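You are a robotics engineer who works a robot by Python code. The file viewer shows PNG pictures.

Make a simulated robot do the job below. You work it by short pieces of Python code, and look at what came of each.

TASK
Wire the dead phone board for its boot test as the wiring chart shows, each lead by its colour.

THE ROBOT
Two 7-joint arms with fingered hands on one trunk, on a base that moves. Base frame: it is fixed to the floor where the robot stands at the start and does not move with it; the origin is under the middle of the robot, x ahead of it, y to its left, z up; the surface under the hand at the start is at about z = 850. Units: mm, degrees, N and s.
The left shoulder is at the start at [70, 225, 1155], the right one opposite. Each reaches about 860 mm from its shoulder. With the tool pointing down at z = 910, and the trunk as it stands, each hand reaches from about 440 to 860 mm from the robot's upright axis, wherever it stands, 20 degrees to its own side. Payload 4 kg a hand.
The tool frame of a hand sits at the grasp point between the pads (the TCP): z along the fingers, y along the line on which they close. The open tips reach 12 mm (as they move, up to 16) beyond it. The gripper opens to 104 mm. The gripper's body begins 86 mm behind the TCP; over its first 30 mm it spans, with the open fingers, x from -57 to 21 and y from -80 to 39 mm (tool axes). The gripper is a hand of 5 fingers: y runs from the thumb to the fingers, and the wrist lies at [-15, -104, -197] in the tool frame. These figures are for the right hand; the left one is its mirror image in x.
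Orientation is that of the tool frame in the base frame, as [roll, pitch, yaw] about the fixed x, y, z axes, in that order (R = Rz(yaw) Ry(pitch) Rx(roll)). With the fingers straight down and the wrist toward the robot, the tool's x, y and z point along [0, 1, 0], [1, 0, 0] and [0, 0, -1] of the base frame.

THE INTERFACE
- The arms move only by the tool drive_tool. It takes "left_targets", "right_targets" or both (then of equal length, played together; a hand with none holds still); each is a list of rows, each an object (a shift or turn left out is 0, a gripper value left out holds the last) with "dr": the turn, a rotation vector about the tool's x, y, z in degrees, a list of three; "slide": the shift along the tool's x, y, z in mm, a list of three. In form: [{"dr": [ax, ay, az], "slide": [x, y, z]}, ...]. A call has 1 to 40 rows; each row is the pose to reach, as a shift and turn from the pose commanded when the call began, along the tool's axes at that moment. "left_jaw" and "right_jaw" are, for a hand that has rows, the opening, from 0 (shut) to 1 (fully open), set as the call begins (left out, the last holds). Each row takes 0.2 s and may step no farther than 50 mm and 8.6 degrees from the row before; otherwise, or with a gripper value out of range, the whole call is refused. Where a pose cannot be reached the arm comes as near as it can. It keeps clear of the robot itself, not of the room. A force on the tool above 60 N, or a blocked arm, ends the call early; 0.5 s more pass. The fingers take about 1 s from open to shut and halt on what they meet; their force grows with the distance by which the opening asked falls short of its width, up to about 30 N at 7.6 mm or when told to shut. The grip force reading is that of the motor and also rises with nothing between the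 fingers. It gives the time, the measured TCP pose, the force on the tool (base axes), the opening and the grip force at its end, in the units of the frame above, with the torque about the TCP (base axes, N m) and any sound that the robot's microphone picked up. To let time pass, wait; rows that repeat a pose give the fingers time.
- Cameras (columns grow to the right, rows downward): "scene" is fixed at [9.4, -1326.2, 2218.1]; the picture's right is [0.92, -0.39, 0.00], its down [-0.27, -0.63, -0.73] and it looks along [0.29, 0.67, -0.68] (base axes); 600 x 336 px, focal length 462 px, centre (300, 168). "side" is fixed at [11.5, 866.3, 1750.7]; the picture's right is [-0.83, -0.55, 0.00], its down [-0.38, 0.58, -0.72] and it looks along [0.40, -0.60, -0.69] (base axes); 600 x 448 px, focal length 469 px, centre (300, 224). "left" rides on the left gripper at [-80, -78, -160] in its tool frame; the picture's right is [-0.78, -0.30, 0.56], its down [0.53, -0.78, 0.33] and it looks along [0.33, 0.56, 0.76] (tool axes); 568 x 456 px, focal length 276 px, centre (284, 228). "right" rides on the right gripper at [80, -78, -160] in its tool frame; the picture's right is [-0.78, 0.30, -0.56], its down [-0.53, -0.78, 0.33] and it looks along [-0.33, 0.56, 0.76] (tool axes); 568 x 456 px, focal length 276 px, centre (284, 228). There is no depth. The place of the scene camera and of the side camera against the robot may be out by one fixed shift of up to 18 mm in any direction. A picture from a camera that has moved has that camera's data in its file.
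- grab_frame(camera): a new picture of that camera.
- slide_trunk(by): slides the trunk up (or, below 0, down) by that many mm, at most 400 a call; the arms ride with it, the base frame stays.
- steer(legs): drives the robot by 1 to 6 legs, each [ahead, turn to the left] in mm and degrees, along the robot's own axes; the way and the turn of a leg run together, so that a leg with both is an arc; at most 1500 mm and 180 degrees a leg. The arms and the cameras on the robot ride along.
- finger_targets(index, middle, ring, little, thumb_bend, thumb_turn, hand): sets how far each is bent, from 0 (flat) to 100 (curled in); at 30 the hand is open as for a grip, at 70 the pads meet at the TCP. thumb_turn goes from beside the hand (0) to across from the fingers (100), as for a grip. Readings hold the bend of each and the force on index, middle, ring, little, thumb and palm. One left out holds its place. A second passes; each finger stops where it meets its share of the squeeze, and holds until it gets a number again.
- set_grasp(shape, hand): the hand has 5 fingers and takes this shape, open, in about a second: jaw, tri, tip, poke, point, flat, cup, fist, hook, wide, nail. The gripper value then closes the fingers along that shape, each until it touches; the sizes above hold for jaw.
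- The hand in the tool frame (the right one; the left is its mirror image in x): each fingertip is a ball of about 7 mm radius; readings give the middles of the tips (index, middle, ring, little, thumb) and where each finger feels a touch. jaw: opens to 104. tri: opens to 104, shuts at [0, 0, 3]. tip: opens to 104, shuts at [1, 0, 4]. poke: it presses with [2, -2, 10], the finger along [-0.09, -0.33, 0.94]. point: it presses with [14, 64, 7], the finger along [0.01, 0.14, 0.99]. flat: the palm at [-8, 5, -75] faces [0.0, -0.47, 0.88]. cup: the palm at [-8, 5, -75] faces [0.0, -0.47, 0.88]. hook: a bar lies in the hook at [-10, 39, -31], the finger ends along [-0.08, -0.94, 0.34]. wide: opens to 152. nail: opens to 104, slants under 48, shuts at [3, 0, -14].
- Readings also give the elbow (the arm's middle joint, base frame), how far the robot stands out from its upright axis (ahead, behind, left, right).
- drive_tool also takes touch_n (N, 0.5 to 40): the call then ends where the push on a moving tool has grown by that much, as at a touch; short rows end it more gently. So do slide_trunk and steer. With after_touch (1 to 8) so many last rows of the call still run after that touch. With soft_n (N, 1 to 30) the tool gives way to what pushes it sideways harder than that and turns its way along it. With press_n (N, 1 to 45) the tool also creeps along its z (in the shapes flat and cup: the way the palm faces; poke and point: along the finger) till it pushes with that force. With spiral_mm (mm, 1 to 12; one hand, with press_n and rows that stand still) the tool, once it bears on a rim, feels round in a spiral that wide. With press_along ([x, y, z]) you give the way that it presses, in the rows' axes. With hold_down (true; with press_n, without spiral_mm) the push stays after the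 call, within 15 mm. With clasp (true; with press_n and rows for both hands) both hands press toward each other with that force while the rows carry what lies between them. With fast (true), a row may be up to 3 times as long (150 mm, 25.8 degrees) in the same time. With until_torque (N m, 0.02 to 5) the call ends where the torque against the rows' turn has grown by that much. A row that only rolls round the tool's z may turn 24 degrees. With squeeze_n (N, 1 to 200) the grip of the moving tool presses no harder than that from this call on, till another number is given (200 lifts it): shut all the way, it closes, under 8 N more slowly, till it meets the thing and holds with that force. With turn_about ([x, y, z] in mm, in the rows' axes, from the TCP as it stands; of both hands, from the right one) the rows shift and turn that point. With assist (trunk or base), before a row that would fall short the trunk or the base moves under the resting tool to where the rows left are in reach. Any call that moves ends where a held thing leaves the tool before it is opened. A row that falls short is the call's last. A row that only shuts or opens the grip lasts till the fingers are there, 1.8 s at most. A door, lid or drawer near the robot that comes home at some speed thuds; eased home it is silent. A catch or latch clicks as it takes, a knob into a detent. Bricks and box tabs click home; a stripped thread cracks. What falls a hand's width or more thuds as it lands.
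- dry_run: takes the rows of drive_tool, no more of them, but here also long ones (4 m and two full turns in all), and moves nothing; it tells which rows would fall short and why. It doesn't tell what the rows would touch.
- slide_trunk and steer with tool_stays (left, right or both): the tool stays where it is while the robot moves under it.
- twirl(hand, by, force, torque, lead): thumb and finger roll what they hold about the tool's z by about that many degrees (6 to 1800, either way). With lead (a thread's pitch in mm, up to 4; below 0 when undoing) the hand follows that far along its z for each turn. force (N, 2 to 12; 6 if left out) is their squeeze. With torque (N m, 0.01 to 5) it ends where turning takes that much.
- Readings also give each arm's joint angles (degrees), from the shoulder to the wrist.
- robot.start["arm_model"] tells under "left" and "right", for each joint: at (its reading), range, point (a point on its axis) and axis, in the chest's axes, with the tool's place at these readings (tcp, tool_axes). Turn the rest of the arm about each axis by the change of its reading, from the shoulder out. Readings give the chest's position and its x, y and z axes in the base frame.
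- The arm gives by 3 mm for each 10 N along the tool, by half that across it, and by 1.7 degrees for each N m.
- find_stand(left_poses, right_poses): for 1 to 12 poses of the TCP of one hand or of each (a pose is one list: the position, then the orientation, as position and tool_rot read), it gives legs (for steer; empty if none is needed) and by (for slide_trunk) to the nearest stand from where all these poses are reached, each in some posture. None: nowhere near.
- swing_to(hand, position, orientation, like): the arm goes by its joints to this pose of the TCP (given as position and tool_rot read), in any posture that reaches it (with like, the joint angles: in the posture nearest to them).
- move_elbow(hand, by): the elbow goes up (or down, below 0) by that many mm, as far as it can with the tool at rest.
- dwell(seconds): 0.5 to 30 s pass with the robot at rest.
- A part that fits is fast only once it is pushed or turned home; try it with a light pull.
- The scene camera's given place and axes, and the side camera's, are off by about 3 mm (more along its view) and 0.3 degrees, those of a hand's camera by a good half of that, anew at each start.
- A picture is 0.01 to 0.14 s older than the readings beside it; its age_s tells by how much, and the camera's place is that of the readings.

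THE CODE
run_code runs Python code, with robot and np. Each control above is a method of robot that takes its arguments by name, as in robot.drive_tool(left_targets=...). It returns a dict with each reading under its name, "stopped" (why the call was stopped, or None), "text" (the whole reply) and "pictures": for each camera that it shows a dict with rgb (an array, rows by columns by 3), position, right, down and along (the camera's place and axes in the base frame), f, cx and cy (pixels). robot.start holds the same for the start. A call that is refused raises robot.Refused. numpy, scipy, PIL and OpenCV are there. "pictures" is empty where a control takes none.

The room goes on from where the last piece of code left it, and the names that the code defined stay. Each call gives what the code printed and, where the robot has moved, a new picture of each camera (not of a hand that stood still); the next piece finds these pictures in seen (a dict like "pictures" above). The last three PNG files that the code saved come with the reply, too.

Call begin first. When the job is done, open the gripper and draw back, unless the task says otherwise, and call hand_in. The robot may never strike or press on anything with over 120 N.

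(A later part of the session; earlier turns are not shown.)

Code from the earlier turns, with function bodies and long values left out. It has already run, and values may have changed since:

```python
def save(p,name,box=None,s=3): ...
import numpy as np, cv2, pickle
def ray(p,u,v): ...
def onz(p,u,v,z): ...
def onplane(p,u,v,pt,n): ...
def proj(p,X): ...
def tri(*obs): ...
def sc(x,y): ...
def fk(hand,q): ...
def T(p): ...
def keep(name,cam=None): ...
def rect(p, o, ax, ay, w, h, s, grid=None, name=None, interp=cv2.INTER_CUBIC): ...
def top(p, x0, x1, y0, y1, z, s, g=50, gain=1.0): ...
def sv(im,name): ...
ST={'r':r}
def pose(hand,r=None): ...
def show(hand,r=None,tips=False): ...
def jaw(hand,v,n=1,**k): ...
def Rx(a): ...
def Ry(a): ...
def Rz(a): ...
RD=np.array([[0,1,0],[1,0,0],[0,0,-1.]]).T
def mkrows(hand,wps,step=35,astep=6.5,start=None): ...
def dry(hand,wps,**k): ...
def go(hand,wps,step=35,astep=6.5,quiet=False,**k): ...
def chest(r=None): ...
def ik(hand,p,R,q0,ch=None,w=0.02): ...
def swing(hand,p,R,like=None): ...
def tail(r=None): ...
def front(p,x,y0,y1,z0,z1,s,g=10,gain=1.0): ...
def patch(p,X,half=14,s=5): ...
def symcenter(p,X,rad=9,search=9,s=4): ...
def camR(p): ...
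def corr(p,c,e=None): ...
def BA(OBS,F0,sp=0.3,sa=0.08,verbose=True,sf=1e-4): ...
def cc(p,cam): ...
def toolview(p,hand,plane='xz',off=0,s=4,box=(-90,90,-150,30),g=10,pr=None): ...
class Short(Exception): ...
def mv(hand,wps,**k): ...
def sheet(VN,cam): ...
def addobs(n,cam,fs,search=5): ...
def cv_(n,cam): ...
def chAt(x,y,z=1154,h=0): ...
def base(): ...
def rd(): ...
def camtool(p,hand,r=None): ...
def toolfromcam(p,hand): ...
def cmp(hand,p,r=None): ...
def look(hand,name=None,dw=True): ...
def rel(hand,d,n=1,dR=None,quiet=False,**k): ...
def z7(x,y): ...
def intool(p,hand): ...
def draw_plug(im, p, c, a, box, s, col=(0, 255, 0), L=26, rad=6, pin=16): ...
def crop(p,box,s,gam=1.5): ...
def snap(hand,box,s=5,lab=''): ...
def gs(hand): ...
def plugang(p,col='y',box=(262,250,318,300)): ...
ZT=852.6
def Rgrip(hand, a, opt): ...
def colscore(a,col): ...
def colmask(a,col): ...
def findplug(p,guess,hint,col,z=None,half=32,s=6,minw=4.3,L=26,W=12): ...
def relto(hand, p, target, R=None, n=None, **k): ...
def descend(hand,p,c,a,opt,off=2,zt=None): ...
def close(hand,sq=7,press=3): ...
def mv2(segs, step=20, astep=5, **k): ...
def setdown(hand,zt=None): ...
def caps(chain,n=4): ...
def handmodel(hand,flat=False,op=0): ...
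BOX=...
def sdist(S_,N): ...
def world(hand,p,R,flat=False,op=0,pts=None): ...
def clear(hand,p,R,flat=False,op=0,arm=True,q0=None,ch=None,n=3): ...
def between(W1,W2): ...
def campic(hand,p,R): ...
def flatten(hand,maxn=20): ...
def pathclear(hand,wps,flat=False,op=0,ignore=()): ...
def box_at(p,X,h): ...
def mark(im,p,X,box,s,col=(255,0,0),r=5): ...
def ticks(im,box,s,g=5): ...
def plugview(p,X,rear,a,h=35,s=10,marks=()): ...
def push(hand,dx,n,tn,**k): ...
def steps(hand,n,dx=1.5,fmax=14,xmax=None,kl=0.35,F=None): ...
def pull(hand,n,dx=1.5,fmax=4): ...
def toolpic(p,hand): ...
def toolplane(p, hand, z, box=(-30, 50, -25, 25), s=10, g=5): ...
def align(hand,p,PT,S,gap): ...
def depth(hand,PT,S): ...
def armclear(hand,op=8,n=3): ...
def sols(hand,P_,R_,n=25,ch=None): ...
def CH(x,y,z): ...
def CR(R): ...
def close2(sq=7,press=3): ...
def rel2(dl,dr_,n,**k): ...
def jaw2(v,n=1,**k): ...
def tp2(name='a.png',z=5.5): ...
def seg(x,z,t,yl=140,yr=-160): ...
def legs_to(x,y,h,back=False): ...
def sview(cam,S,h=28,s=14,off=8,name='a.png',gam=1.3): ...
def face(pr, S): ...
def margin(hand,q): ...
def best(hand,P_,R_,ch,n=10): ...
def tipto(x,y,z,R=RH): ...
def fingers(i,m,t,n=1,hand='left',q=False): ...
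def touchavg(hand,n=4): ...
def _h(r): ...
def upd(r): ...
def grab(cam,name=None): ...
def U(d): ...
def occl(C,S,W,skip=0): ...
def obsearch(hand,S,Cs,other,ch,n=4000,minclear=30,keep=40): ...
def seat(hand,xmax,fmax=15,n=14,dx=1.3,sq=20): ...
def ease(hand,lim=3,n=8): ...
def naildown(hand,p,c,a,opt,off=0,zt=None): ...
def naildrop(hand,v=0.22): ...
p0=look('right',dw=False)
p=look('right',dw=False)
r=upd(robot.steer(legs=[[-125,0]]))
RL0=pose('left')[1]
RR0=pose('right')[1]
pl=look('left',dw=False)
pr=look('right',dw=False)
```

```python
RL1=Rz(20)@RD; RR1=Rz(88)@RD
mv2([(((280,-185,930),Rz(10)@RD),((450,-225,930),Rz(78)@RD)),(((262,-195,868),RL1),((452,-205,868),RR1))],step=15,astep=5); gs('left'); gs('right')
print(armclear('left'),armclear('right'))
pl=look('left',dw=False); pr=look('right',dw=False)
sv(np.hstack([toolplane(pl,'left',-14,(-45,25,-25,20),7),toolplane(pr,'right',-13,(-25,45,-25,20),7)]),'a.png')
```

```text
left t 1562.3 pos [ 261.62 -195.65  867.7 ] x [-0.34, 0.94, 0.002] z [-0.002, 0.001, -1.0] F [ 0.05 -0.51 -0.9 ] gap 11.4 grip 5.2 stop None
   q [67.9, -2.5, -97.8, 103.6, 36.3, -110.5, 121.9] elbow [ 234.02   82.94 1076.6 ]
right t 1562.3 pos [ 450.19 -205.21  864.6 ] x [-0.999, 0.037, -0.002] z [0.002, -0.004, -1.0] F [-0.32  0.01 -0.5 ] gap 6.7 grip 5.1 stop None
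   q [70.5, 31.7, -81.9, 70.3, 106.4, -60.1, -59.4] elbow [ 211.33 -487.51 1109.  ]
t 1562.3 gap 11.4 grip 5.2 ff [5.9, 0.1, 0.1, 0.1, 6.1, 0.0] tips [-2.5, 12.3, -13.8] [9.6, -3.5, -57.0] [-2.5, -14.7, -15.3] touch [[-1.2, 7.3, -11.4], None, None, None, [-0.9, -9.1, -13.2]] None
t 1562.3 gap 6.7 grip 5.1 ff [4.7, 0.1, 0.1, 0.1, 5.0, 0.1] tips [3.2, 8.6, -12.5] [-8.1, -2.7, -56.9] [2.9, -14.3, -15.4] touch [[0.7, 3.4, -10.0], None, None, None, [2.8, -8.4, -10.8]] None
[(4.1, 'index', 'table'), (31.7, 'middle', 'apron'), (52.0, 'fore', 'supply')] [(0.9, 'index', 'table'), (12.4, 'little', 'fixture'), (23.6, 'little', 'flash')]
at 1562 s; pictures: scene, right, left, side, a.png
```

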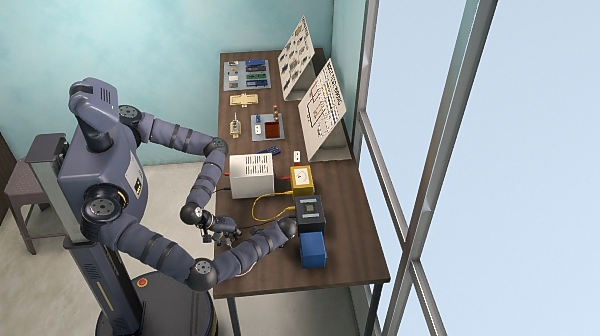

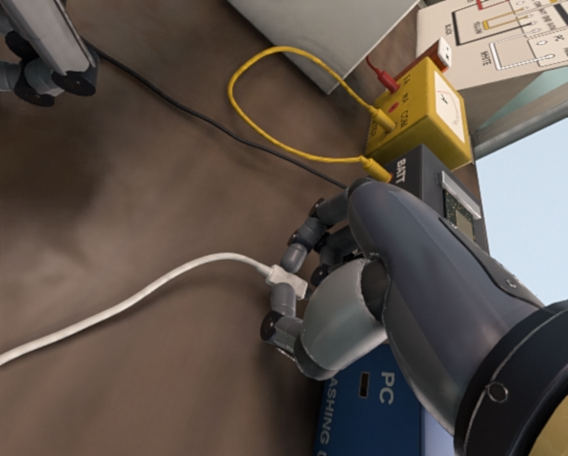

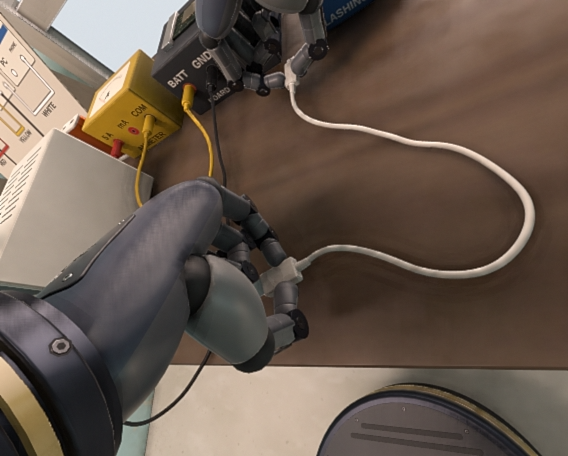

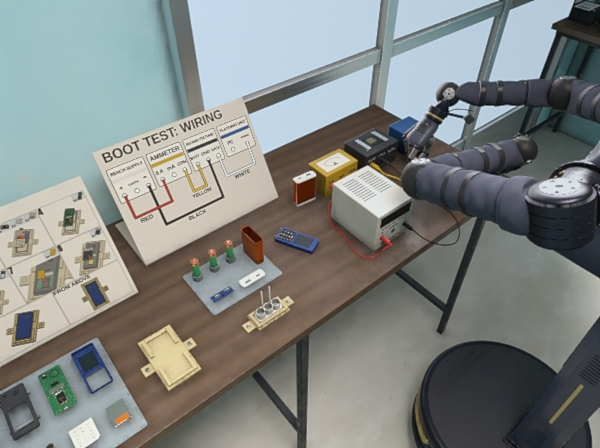

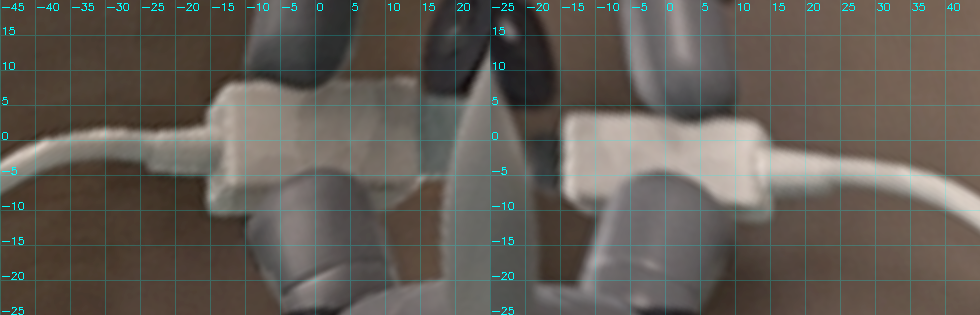

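```python
P_,R_=pose('right'); print(P_)
sv(front(pl,P_[0]-3,P_[1]-70,P_[1]+70,P_[2]-10,P_[2]+70,7,10,1.4),'a.png')
P2,R2=pose('left')
im=rect(pr,P2+R2@np.array([-3,70,-80]),R2@np.array([0,-1,0]),R2@np.array([0,0,1]),140,90,6); sv(im,'b.png')
```

```text
[ 450.19 -205.21  864.6 ]
at 1562 s; pictures: a.png, b.png
```

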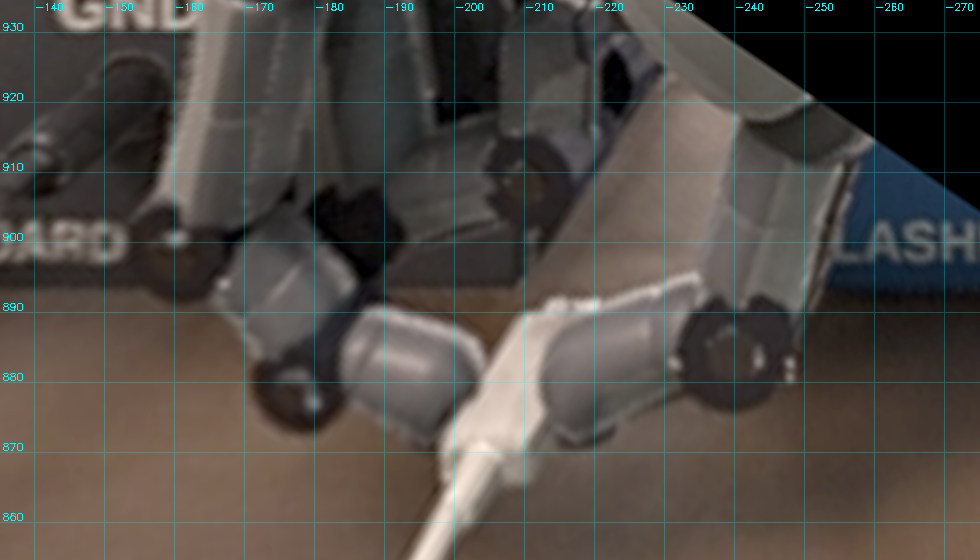

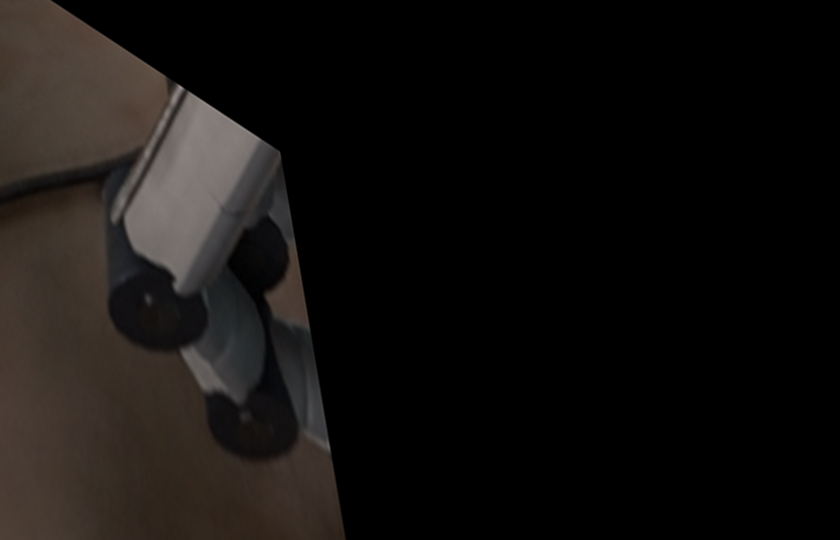

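```python
rel('right',[-12,8,0],2,quiet=True)
naildrop('right',0.24)
naildrop('left',0.28)
rel2([0,0,25],[0,0,25],3); rel2([0,0,70],[-15,-10,70],4)
pl=look('left'); pr=look('right',dw=False)
sv(top(pl,200,520,-400,-100,ZT+5,3,20,1.2),'a.png'); sv(top(pr,200,520,-400,-100,ZT+5,3,20,1.2),'b.png')
print({k:v for k,v in ST['r'].items() if 'left' not in k and 'right' not in k and k not in('text','pictures')}); print([l for l in ST['r']['text'].split('\n') if 'stand' in l or 'ahead' in l])
```

```text
down at [ 438.78 -198.18  844.6 ]
t 1567.3 gap 25.3 grip 0.0 ff [0.0, 0.0, 0.1, 0.1, 0.1, 0.0] tips [2.6, 20.6, -12.6] [-7.7, -3.8, -46.6] [2.9, -20.9, -14.7] touch None None
down at [ 263.41 -194.36  843.1 ]
t 1571.5 gap 30.0 grip 0.0 ff [0.3, 0.0, 0.0, 0.0, 0.1, 0.1] tips [-2.9, 22.1, -14.2] [9.2, -3.5, -47.2] [-3.8, -22.8, -14.8] touch [[-6.0, 18.2, -6.8], None, None, None, None] None
{'stopped': None, 't': 1575.0, 'robot x, y, heading': [-163.7, -66.3, -16.7], 'stands out': [626.0, 270.0, 308.0, 484.0], 'chest position': [-164.7, -63.7, 1202.5], 'chest axes': [[0.9577, -0.2878, -0.0002], [0.2878, 0.9577, 0.0001], [0.0001, -0.0002, 1.0]]}
['stands out: [626.0, 270.0, 308.0, 484.0]']
at 1575 s; pictures: scene, right, left, side, a.png, b.png
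```

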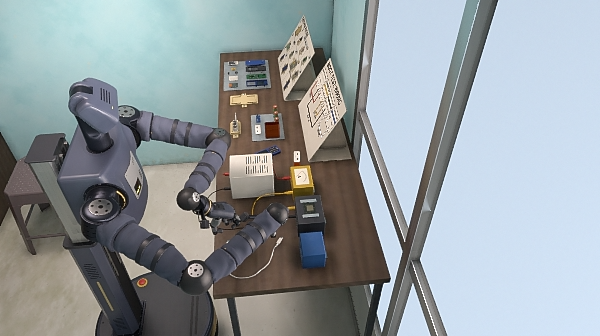

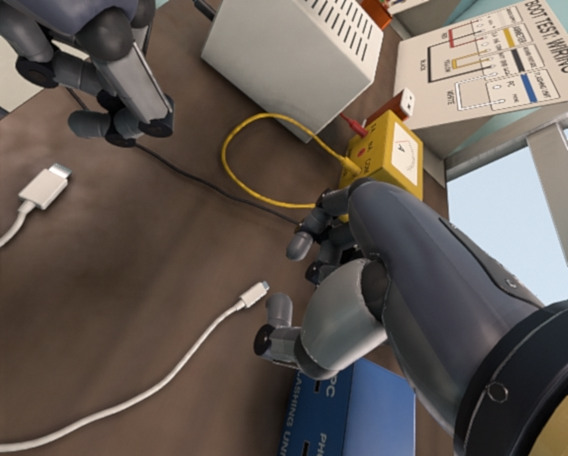

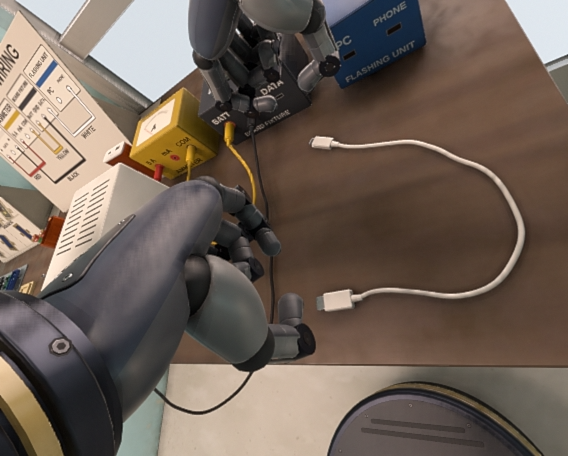

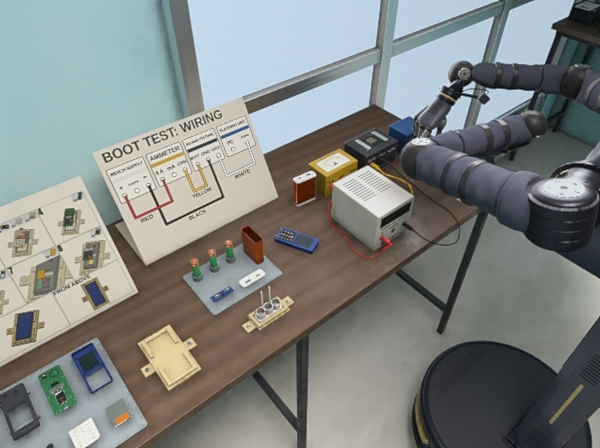

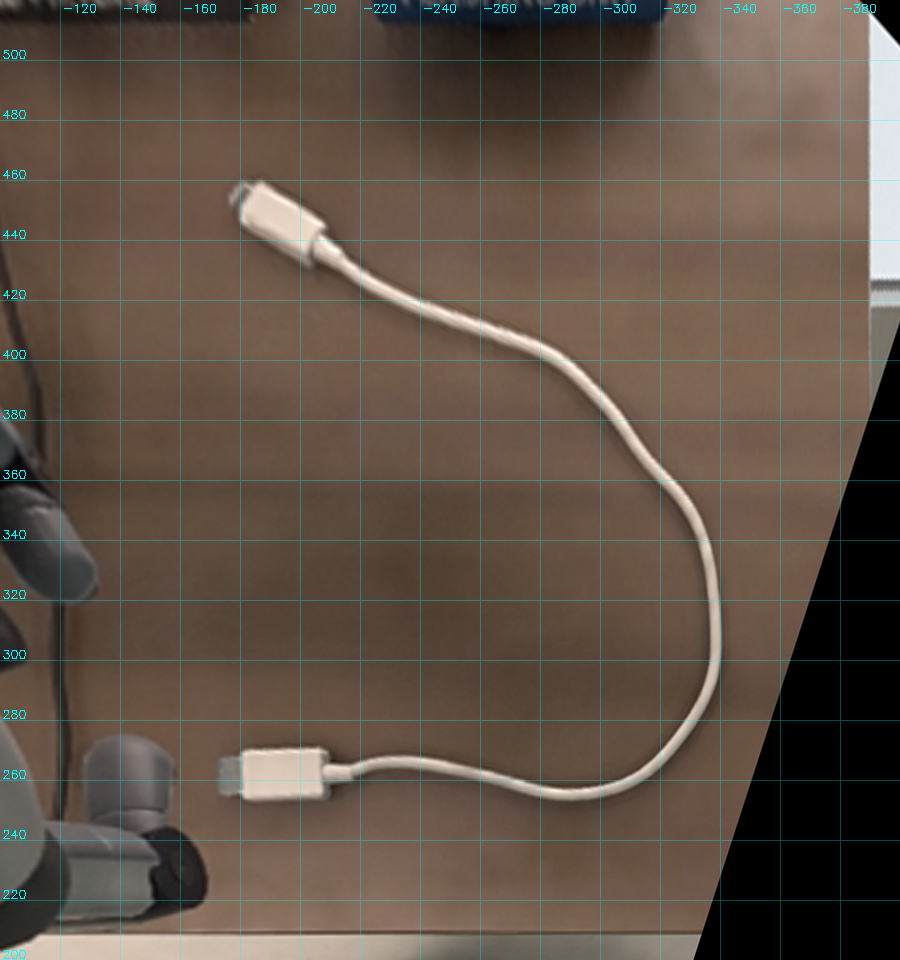

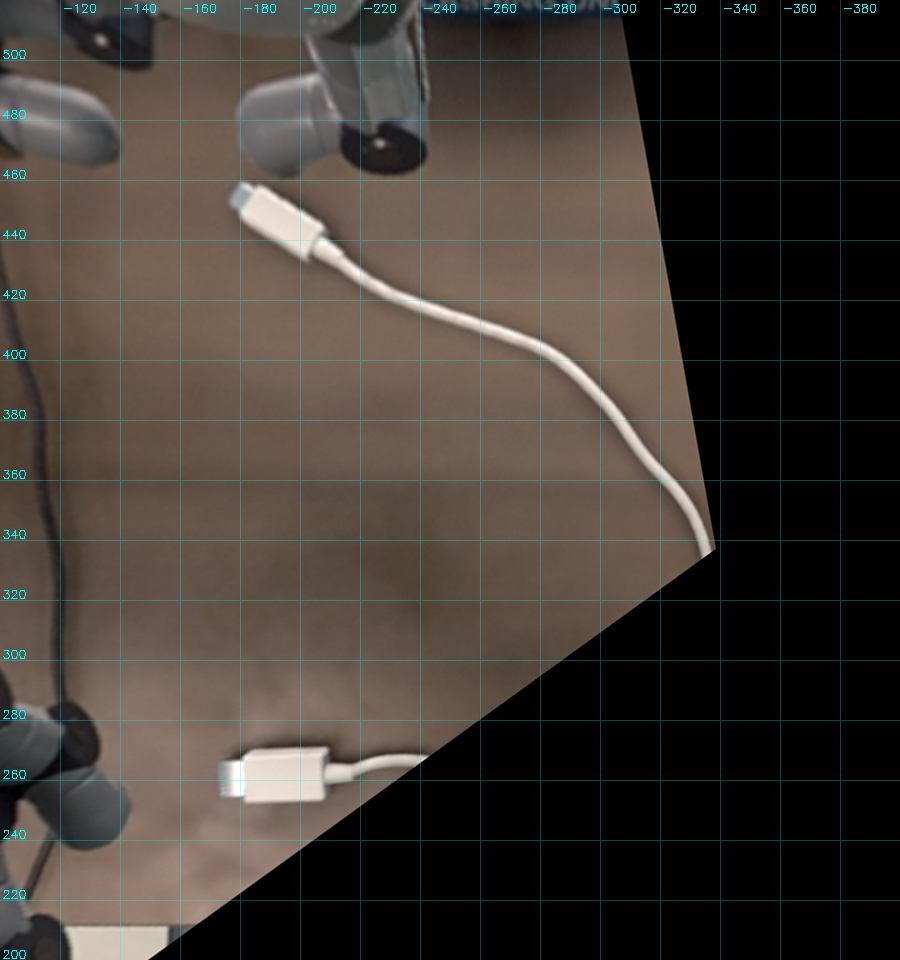

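```python
DATA=np.array([517.1,-155.2,889.05]); PHONE=np.array([517.3,-297.3,888.9])
RAL=Rz(90)@RD
Pp=(446,-194,844); Pi=(495,-155,877)
for bx,by,h,cz in [(-40,-420,25,1230),(0,-500,35,1230),(40,-560,45,1230),(-20,-560,35,1200),(40,-620,45,1200)]:
    c_=chAt(bx,by,cz,h); print((bx,by,h,cz),'leg',round(np.hypot(233-bx,-385-by)))
    print('   ',sols('left',np.array(Pp,float),Rz(57)@RAL,14,c_)[:2]); print('   ',sols('left',np.array(Pi,float),RAL,10,c_)[:2])
```

```text
(-40, -420, 25, 1230) leg 275
    [(3.0, [70, -17, -90, 27, 68, -112, 168], [240, -171, 1123]), (3.0, [70, -17, -90, 27, 68, -112, 168], [240, -171, 1123])]
    [(11.4, [72, -3, -91, 58, 45, -104, 127], [227, -88, 1129]), (4.7, [61, -5, -70, 58, 21, -110, 116], [210, -106, 1077])]
(0, -500, 35, 1230) leg 260
    [(5.2, [75, -18, -110, 32, -95, 106, -17], [239, -203, 1145]), (4.7, [77, -18, -115, 32, -90, 104, -17], [241, -204, 1151])]
    [(17.4, [85, -6, -113, 60, 66, -89, 127], [223, -131, 1191]), (15.8, [88, -7, -120, 60, -108, 85, -51], [228, -138, 1208])]
(40, -560, 45, 1230) leg 261
    [(3.0, [69, -20, -90, 30, 57, -110, 153], [223, -245, 1120]), (3.0, [69, -20, -90, 30, 57, -110, 153], [223, -245, 1120])]
    [(16.7, [76, -6, -100, 58, 48, -91, 115], [193, -168, 1150]), (6.1, [96, -17, -138, 58, 88, -70, 124], [227, -208, 1247])]
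(-20, -560, 35, 1200) leg 308
    [(3.0, [74, -20, -89, 15, 60, -108, 147], [222, -277, 1115]), (3.0, [74, -20, -90, 15, 61, -108, 147], [222, -277, 1115])]
    [(21.1, [83, -2, -104, 53, 58, -90, 115], [192, -173, 1154]), (16.4, [93, -7, -126, 53, -99, 79, -61], [206, -193, 1205])]
(40, -620, 45, 1200) leg 304
    [(4.9, [75, -18, -99, 25, -112, 107, -34], [226, -288, 1119]), (4.7, [76, -18, -103, 25, -108, 106, -34], [227, -288, 1123])]
    [(21.0, [80, -2, -98, 56, 50, -89, 108], [181, -205, 1139]), (20.0, [71, -2, -81, 56, 33, -95, 101], [174, -213, 1096])]
at 1575 s; pictures: none, as the robot has not moved
```

```python
BOX['blackloop']=([95,-135,845],[280,65,903])
ch=chest(); c_,Cc=ch
mv('right',[((400,-330,1030),Rz(45)@RD)])
pts=fk('right',ST['r']['right_joint angles'])[2]@Cc.T+c_; P_,R_=pose('right'); WR,_=world('right',P_,R_,False,8,pts)
SA=np.array([261.,-173,857])
OB=obsearch('left',SA,[(235,290),(-90,-10),(925,960)],WR,ch,n=15000,minclear=18,keep=40)
```

```text
right t 1576.8 pos [ 398.14 -329.3  1029.3 ] x [-0.706, 0.708, 0.002] z [-0.001, 0.001, -1.0] F [-0.56  0.45 -0.3 ] gap 25.3 grip 0.1 stop None
   q [84.8, 63.1, -79.1, 107.8, 89.7, -59.7, 0.1] elbow [ 105.34 -616.99 1192.3 ]
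   err [-1.86  0.7  -0.7 ] [ 0.07  0.07 -0.1 ]
0 78 C [262. -81. 947.] P [ 267. -275.  967.] z [ 0.53 -0.83 -0.16] (32.8, [35, 17, -58, 111, -105, 49, 46], [121, 197, 946]) (21.0, 'cam', 'blackloop') 121
1 80 C [263. -86. 947.] P [ 186. -265.  939.] z [ 0.2  -0.97 -0.11] (29.0, [84, 20, -116, 115, -52, 12, -1], [242, 217, 1162]) (22.0, 'cam', 'blackloop') 196
2 81 C [268. -88. 945.] P [ 352. -262.  913.] z [ 0.52 -0.55 -0.65] (42.1, [76, 19, -102, 93, -61, 13, 79], [237, 208, 1124]) (20.3, 'cam', 'blackloop') 75
3 81 C [289. -86. 953.] P [ 248. -276.  965.] z [ 0.3  -0.92 -0.26] (40.6, [59, 22, -79, 103, -69, 42, 31], [198, 222, 1042]) (28.9, 'cam', 'blackloop') 132
4 82 C [255. -86. 954.] P [ 304. -275.  957.] z [ 0.69 -0.67 -0.26] (33.4, [85, 18, -112, 111, 12, -13, -28], [246, 205, 1168]) (29.4, 'cam', 'blackloop') 99
5 85 C [279. -84. 959.] P [ 187. -256.  956.] z [ 0.11 -0.99 -0.11] (30.8, [83, 23, -111, 113, -43, 22, -11], [235, 232, 1157]) (33.9, 'cam', 'blackloop') 192
6 86 C [261. -88. 958.] P [ 386. -228.  904.] z [ 0.67 -0.28 -0.69] (39.2, [61, 20, -81, 98, -125, 37, 127], [207, 212, 1050]) (25.7, 'fore', 'supply') 78
7 88 C [243. -78. 946.] P [ 186. -264.  934.] z [ 0.3  -0.95 -0.03] (23.6, [77, 23, -113, 120, -132, 12, 67], [230, 230, 1127]) (20.7, 'cam', 'blackloop') 200
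8 88 C [267. -83. 945.] P [ 367. -247.  908.] z [ 0.66 -0.44 -0.61] (43.5, [69, 20, -93, 97, 68, -23, -65], [223, 216, 1089]) (19.9, 'cam', 'blackloop') 80
9 88 C [247. -90. 944.] P [ 233. -278.  896.] z [ 0.3  -0.71 -0.64] (38.4, [73, 15, -99, 99, -67, 35, 60], [236, 188, 1103]) (19.3, 'cam', 'blackloop') 163
10 88 C [256. -89. 947.] P [ 267. -284.  936.] z [ 0.59 -0.78 -0.22] (32.4, [68, 20, -96, 112, -125, 25, 82], [221, 214, 1082]) (22.2, 'cam', 'blackloop') 129
11 89 C [274. -69. 948.] P [ 252. -262.  928.] z [-0.19 -0.74 -0.64] (35.3, [77, 12, -110, 77, 1, 55, 41], [245, 171, 1124]) (18.2, 'fore', 'supply') 119
12 89 C [240. -86. 959.] P [ 232. -273.  906.] z [ 0.13 -0.64 -0.76] (36.7, [80, 14, -107, 94, -34, 34, 55], [248, 179, 1141]) (34.5, 'cam', 'blackloop') 146
13 89 C [289. -85. 945.] P [ 319. -271.  892.] z [-0.   -0.65 -0.76] (33.6, [78, 11, -112, 73, 1, 42, 48], [248, 162, 1128]) (17.7, 'fore', 'supply') 77
14 89 C [239. -88. 956.] P [ 216. -281.  934.] z [ 0.47 -0.87 -0.14] (25.6, [83, 16, -114, 118, 29, -19, -77], [246, 195, 1153]) (31.5, 'cam', 'blackloop') 169
15 89 C [246. -83. 945.] P [ 371. -231.  922.] z [ 0.83 -0.31 -0.47] (37.6, [42, 17, -64, 106, 37, -48, -72], [151, 195, 970]) (20.3, 'cam', 'blackloop') 87
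16 89 C [276. -87. 953.] P [ 188. -259.  926.] z [ 0.12 -0.94 -0.32] (35.0, [65, 22, -90, 109, -75, 45, 24], [213, 223, 1071]) (27.6, 'cam', 'blackloop') 195
17 90 C [258. -81. 944.] P [ 222. -273.  935.] z [ 0.38 -0.9  -0.22] (31.3, [55, 23, -83, 113, -97, 38, 43], [185, 230, 1027]) (19.2, 'cam', 'blackloop') 166
18 90 C [250. -89. 952.] P [ 205. -271.  895.] z [ 0.25 -0.76 -0.6 ] (38.4, [59, 15, -83, 104, -87, 55, 57], [206, 187, 1037]) (25.7, 'index', 'table') 183
19 90 C [239. -75. 957.] P [ 272. -266.  972.] z [ 0.68 -0.73 -0.12] (26.0, [87, 20, -115, 118, -11, -18, -16], [244, 214, 1177]) (31.7, 'cam', 'blackloop') 121
20 90 C [281. -63. 959.] P [ 354. -244.  958.] z [ 0.6  -0.64 -0.48] (44.1, [78, 25, -101, 100, -50, 11, 55], [229, 240, 1137]) (34.2, 'cam', 'blackloop') 82
21 91 C [258. -82. 945.] P [ 224. -274.  936.] z [ 0.41 -0.9  -0.15] (29.4, [85, 18, -116, 115, -122, 6, 80], [245, 206, 1167]) (19.7, 'cam', 'blackloop') 164
22 91 C [249. -74. 947.] P [ 368. -228.  931.] z [ 0.77 -0.4  -0.51] (38.0, [49, 22, -70, 106, 48, -37, -67], [168, 225, 1002]) (19.3, 'fore', 'supply') 88
23 92 C [253. -74. 945.] P [ 269. -268.  925.] z [ 0.21 -0.74 -0.63] (43.2, [68, 20, -93, 93, -41, 35, 53], [221, 214, 1082]) (19.8, 'cam', 'blackloop') 129
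24 92 C [268. -86. 944.] P [ 269. -276.  899.] z [ 0.1  -0.67 -0.74] (36.0, [77, 13, -106, 84, -24, 39, 48], [245, 174, 1125]) (19.3, 'cam', 'blackloop') 119
at 1577 s; pictures: scene, right, side
```

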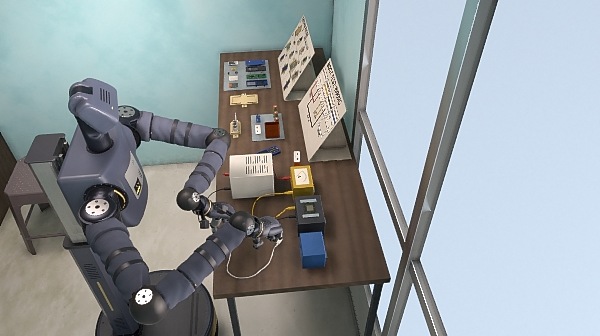

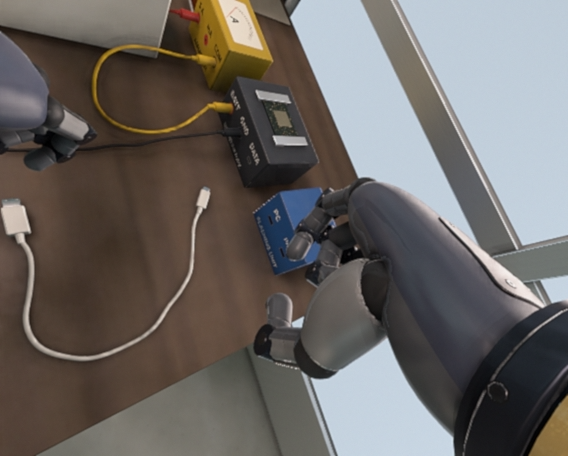

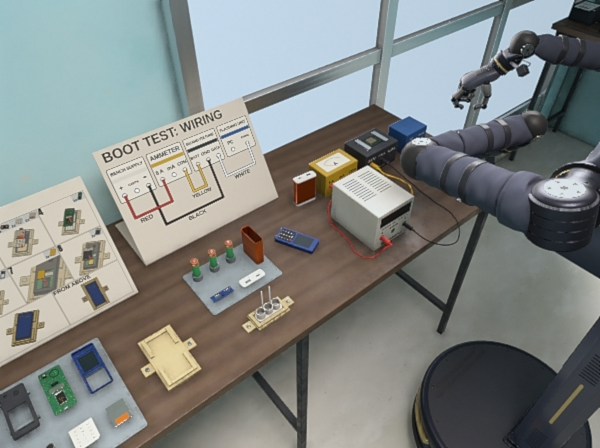

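```python
mv('left',[((255,-120,1030),RD),((250,120,1070),RD)])
ch=chest(); c_,Cc=ch
pts=fk('left',ST['r']['left_joint angles'])[2]@Cc.T+c_; P_,R_=pose('left'); WL,_=world('left',P_,R_,False,8,pts)
OB=obsearch('right',PHONE,[(360,420),(-320,-260),(905,935)],WL,ch,n=15000,minclear=25,keep=25)
```

```text
Traceback (most recent call last):
  File "code257", line 1, in <module>
    mv('left',[((255,-120,1030),RD),((250,120,1070),RD)])
    ~~^^^^^^^^^^^^^^^^^^^^^^^^^^^^^^^^^^^^^^^^^^^^^^^^^^^
  File "code17", line 7, in mv
    raise Short(d['text'].split('\n')[0])
Short: left hand would fall short: row 9, 10, 11 (row 9: joint 4 at its end (1 is at the shoulder); short by 35.0 mm and 0.0 degrees; the last pose is in reach with the trunk moved by -50.0 mm; with assist the robot looks for a place from which the rows are in reach)
at 1577 s; pictures: scene, side
```

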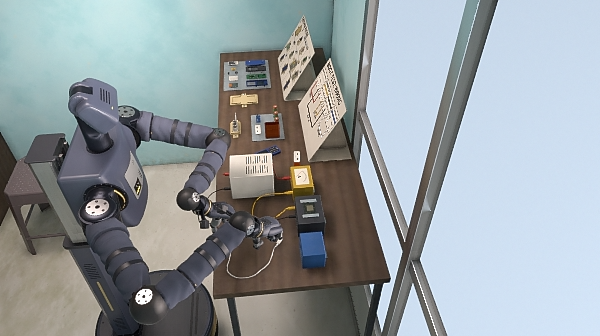

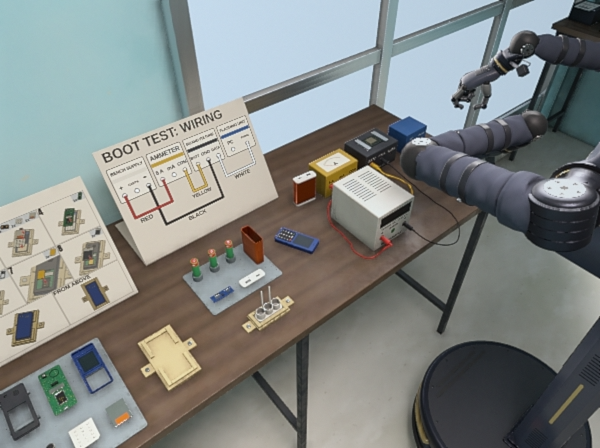

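```python
mv('left',[((290,-130,1030),RD),((370,140,1080),RD)])
ch=chest(); c_,Cc=ch
pts=fk('left',ST['r']['left_joint angles'])[2]@Cc.T+c_; P_,R_=pose('left'); WL,_=world('left',P_,R_,False,8,pts)
OB=obsearch('right',PHONE,[(360,420),(-320,-260),(905,935)],WL,ch,n=15000,minclear=25,keep=25)
```

```text
left t 1579.9 pos [ 366.27  140.58 1077.9 ] x [0.002, 1.0, -0.0] z [-0.003, 0.0, -1.0] F [ 0.61  0.4  -0.4 ] gap 30.0 grip 0.1 stop None
   q [96.6, 64.5, -83.5, 122.9, 67.8, -79.4, 59.2] elbow [  88.42  406.17 1228.4 ]
   err [-3.73  0.58 -2.1 ] [ 0.   0.2 -0.1]
0 63 C [ 420. -318.  916.] P [ 562. -230. 1017.] z [ 0.91 -0.11  0.41] (50.7, [47, 38, -67, 93, -54, -26, -13], [139, -519, 1025]) (30.9, 'index', 'fixture') 315
1 64 C [ 417. -301.  911.] P [ 572. -276. 1026.] z [ 0.85 -0.41  0.33] (51.5, [34, 29, -46, 93, -54, -30, -16], [112, -477, 966]) (27.7, 'cam', 'table') 326
2 65 C [ 417. -282.  923.] P [ 539. -429.  963.] z [ 0.48 -0.79 -0.38] (39.7, [47, 40, -65, 94, -31, -75, 39], [134, -529, 1029]) (44.1, 'cam', 'table') 326
3 65 C [ 418. -291.  927.] P [ 588. -267. 1019.] z [ 0.84 -0.45  0.3 ] (53.7, [62, 34, -84, 90, -33, -53, -13], [187, -499, 1071]) (35.2, 'index', 'flash') 326
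4 68 C [ 415. -284.  928.] P [ 588. -264. 1016.] z [ 0.83 -0.47  0.3 ] (40.1, [77, 31, -107, 90, -25, -62, -2], [220, -484, 1135]) (32.4, 'index', 'flash') 318
5 69 C [ 420. -268.  918.] P [ 548. -389. 1002.] z [ 0.43 -0.9  -0.05] (17.8, [22, -5, -7, 90, -68, -40, -23], [78, -299, 909]) (37.2, 'cam', 'table') 325
6 70 C [ 420. -308.  927.] P [ 599. -326. 1002.] z [ 0.88 -0.47 -0.08] (53.3, [50, 40, -64, 91, -33, -36, 12], [142, -531, 1042]) (46.5, 'cam', 'table') 326
7 70 C [ 418. -299.  910.] P [ 579. -358. 1004.] z [ 0.75 -0.66  0.01] (52.4, [46, 38, -63, 92, -44, -52, 16], [136, -519, 1021]) (27.9, 'cam', 'table') 326
8 70 C [ 414. -315.  910.] P [ 577. -420.  935.] z [ 0.78 -0.43 -0.46] (48.3, [21, 25, -19, 87, -46, -24, 40], [59, -467, 929]) (32.3, 'cam', 'table') 326
9 70 C [ 414. -297.  921.] P [ 594. -241.  972.] z [ 0.97 -0.03 -0.25] (59.7, [50, 39, -62, 84, -4, -5, -9], [148, -523, 1039]) (29.5, 'index', 'flash') 326
10 71 C [ 414. -319.  910.] P [ 581. -242.  977.] z [ 0.94  0.26 -0.24] (65.2, [56, 42, -73, 76, 29, 24, -20], [152, -538, 1065]) (28.3, 'thumb', 'flash') 326
11 71 C [ 419. -287.  930.] P [ 584. -375.  986.] z [ 0.71 -0.65 -0.27] (38.2, [80, 42, -109, 92, -21, -64, 52], [190, -535, 1152]) (48.9, 'thumb', 'flash') 326
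12 71 C [ 409. -281.  932.] P [ 528. -435.  953.] z [ 0.44 -0.77 -0.47] (36.8, [49, 43, -69, 96, -24, -78, 44], [135, -540, 1044]) (54.6, 'cam', 'table') 326
13 72 C [ 414. -266.  933.] P [ 492. -443.  903.] z [ 0.36 -0.63 -0.69] (40.1, [18, 17, -21, 97, -47, -68, 40], [52, -422, 909]) (41.1, 'thumb', 'table') 326
14 72 C [ 415. -308.  907.] P [ 584. -246.  983.] z [ 1.   -0.02 -0.09] (58.1, [41, 37, -50, 86, 36, -1, -64], [124, -515, 1005]) (26.4, 'cam', 'table') 326
15 72 C [ 409. -295.  918.] P [ 563. -387.  994.] z [ 0.71 -0.69 -0.16] (21.9, [18, -1, 0, 95, -33, -21, -37], [56, -325, 898]) (36.9, 'cam', 'table') 326
16 73 C [ 408. -286.  918.] P [ 522. -443.  902.] z [ 0.53 -0.57 -0.63] (44.0, [38, 43, -60, 94, -32, -71, 69], [100, -544, 1011]) (42.5, 'thumb', 'table') 326
17 73 C [ 411. -296.  911.] P [ 564. -367. 1008.] z [ 0.68 -0.73  0.04] (50.6, [40, 35, -55, 93, -46, -56, 8], [125, -505, 997]) (28.6, 'cam', 'table') 326
18 73 C [ 407. -303.  929.] P [ 557. -425.  952.] z [ 0.64 -0.61 -0.47] (36.5, [19, 13, -9, 94, -32, -35, -1], [58, -406, 907]) (45.8, 'fore', 'table') 326
19 73 C [ 419. -287.  911.] P [ 581. -323. 1014.] z [ 0.64 -0.71  0.3 ] (41.1, [34, 18, -41, 86, -53, -50, -31], [125, -421, 950]) (28.8, 'cam', 'table') 326
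20 73 C [ 415. -301.  926.] P [ 591. -344.  998.] z [ 0.83 -0.53 -0.14] (49.1, [30, 26, -31, 92, -28, -30, -14], [99, -467, 952]) (45.2, 'cam', 'table') 326
21 74 C [ 420. -295.  908.] P [ 601. -261.  971.] z [ 0.97 -0.18 -0.16] (58.9, [61, 41, -82, 85, -46, -22, 38], [168, -531, 1080]) (27.9, 'thumb', 'flash') 326
22 74 C [ 417. -300.  920.] P [ 596. -262.  989.] z [ 0.96 -0.28 -0.  ] (54.3, [57, 39, -75, 90, -28, -29, 0], [163, -524, 1061]) (35.9, 'index', 'flash') 326
23 74 C [ 400. -279.  912.] P [ 557. -257. 1027.] z [ 0.76 -0.47  0.45] (51.6, [46, 30, -68, 92, -51, -54, -23], [152, -479, 1003]) (29.8, 'cam', 'table') 314
at 1580 s; pictures: scene, left, side
```

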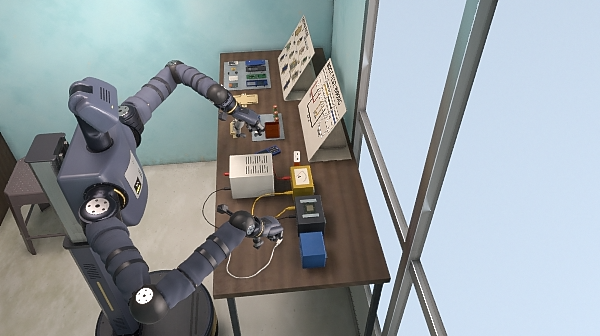

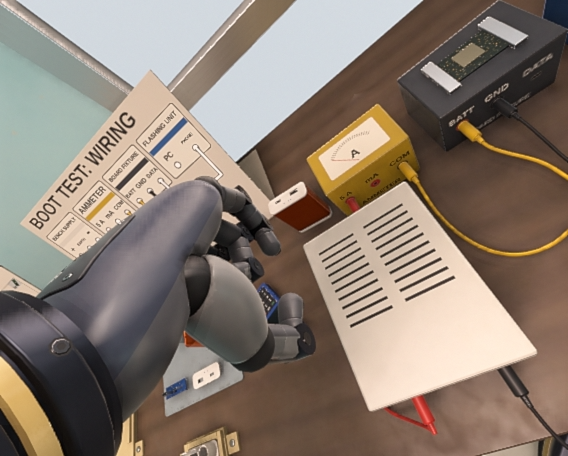

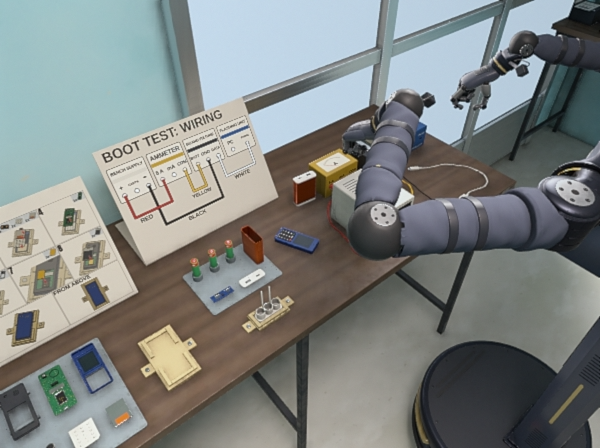

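```python
PO,RO,qO=OB[6]
w=[(PO+[-60,0,110],RO),(PO+[0,0,40],RO),(PO,RO)]
print(pathclear('right',w,op=8))
mv('right',w[:2]); print(armclear('right')); mv('right',w[2:],step=12); print(armclear('right'))
pr=look('right'); sv(front(pr,517.3,-325,-225,865,915,11,5,1.5),'a.png'); 
b=box_at(pr,PHONE,40); sv(crop(pr,b,10,1.5),'b.png'); print(proj(pr,DATA))
```

```text
[(129.5, 'middle', 'flash'), (82.5, 'cam', 'flash'), (46.5, 'cam', 'table')]
right t 1584.5 pos [ 598.67 -329.16 1043.5 ] x [-0.019, 0.143, -0.99] z [0.88, -0.466, -0.085] F [-0.3   0.95  0.3 ] gap 25.3 grip 0.0 stop None
   q [69.5, 45.5, -85.7, 94.8, -25.4, -42.7, 21.8] elbow [ 166.48 -554.69 1114.7 ]
   err [-0.13 -3.22  1.3 ] [-0.03  0.15  0.02]
[(83.5, 'cam', 'flash'), (88.3, 'cam', 'table'), (119.9, 'cam', 'apronR')]
right t 1585.7 pos [ 598.69 -326.22 1003.1 ] x [-0.014, 0.14, -0.99] z [0.881, -0.467, -0.078] F [-0.6  -0.08  1.3 ] gap 25.3 grip 0.0 stop None
   q [64.3, 43.2, -85.4, 90.7, -34.1, -42.6, 27.7] elbow [ 166.89 -542.2  1095.7 ]
   err [-0.11 -0.28  0.9 ] [-0.19 -0.18 -0.  ]
[(46.7, 'cam', 'table'), (54.0, 'thumb', 'flash'), (80.9, 'cam', 'apronR')]
[ 276.34 -274.9 ]
at 1586 s; pictures: scene, right, side, a.png, b.png
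```

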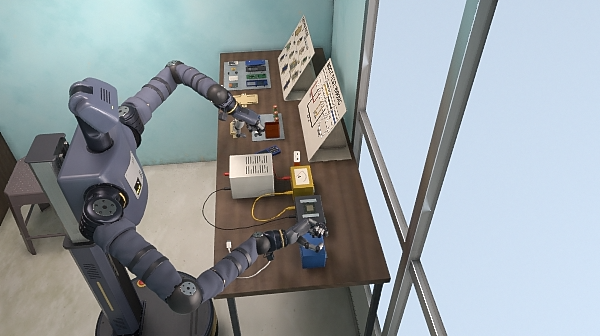

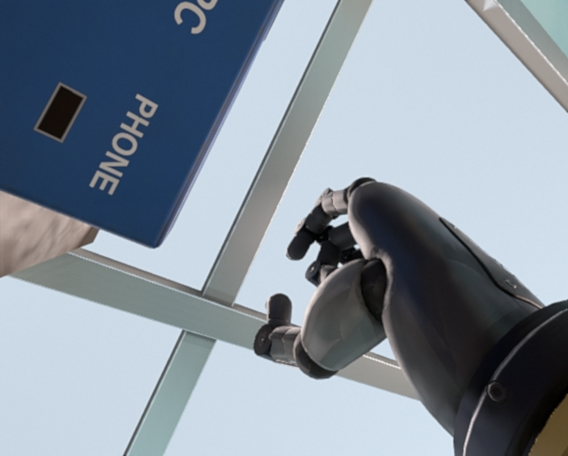

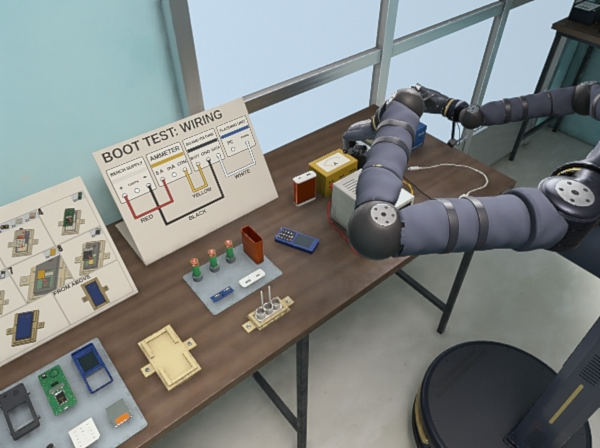

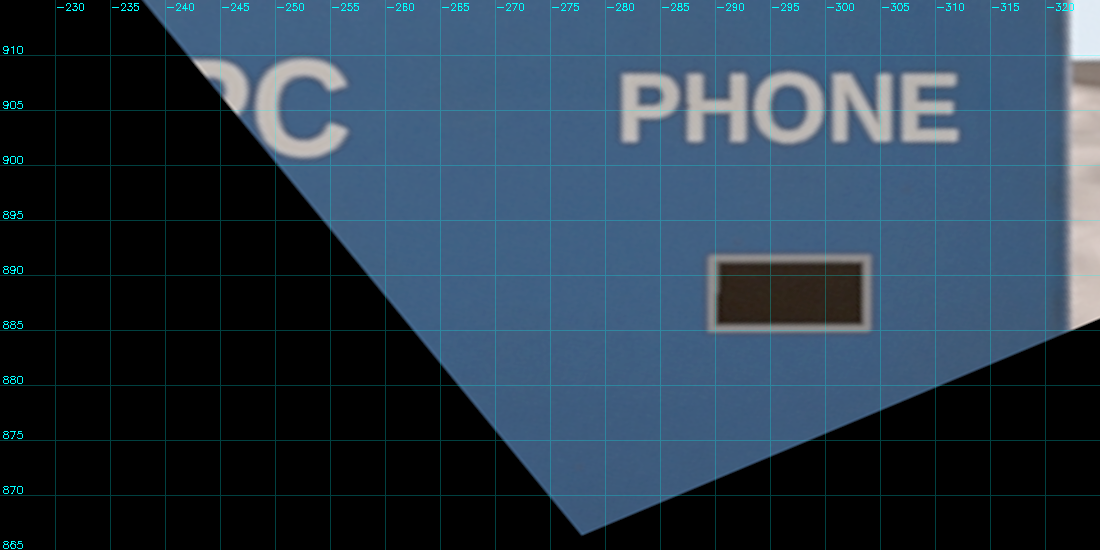

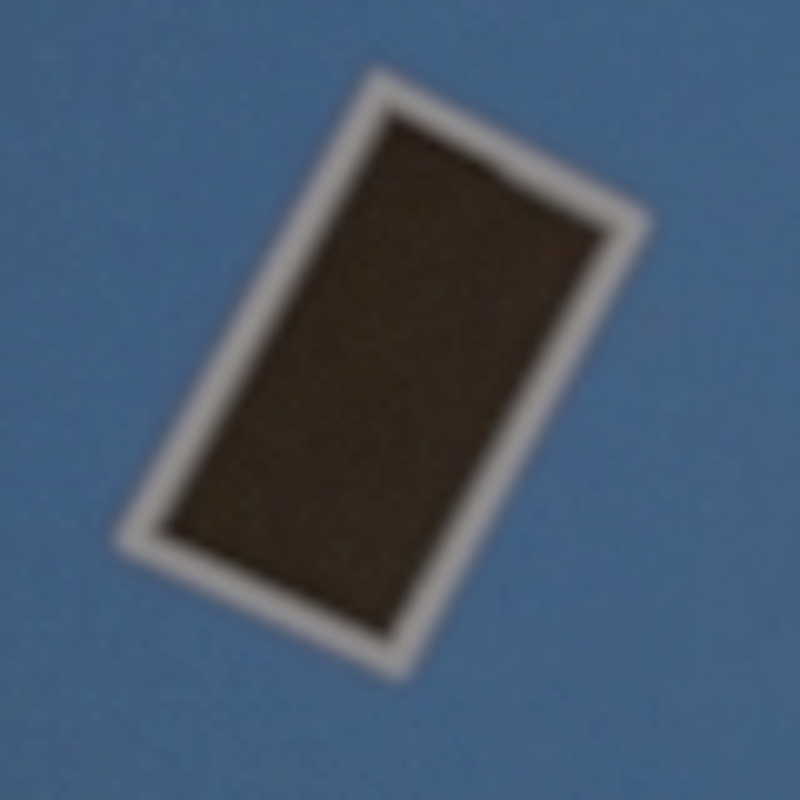

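```python
w=[(PO+[0,0,15],RO),(PO+[0,135,15],RO),(PO+[0,135,5],RO)]
print(pathclear('right',w,op=8)); mv('right',w,step=20); print(armclear('right'))
pr=look('right'); sv(front(pr,517.1,-185,-100,870,915,12,5,1.8),'a.png')
mv('right',[(PO+[-30,100,110],RO)])
```

```text
[(48.9, 'cam', 'table'), (61.5, 'cam', 'table'), (51.5, 'cam', 'table')]
right t 1588.4 pos [ 599.23 -192.09 1005.5 ] x [-0.016, 0.149, -0.989] z [0.881, -0.465, -0.084] F [ 0.15 -0.16  0.5 ] gap 25.3 grip 0.0 stop None
   q [66.0, 25.0, -87.1, 85.4, -28.2, -53.9, 19.8] elbow [ 215.16 -452.38 1081.6 ]
   err [ 0.43 -1.15 -1.7 ] [ 0.29 -0.03  0.1 ]
[(49.8, 'cam', 'table'), (53.0, 'thumb', 'clamps'), (56.7, 'thumb', 'fixture')]
right t 1590.2 pos [ 569.7  -223.39 1110.6 ] x [-0.017, 0.149, -0.989] z [0.882, -0.463, -0.084] F [-0.1  -0.35  0.1 ] gap 25.3 grip 0.1 stop None
   q [76.1, 34.9, -85.2, 102.3, -12.5, -58.7, 9.5] elbow [ 210.32 -503.43 1138.9 ]
   err [ 0.9   2.55 -1.6 ] [ 0.29 -0.03  0.2 ]
at 1590 s; pictures: scene, right, side, a.png
```

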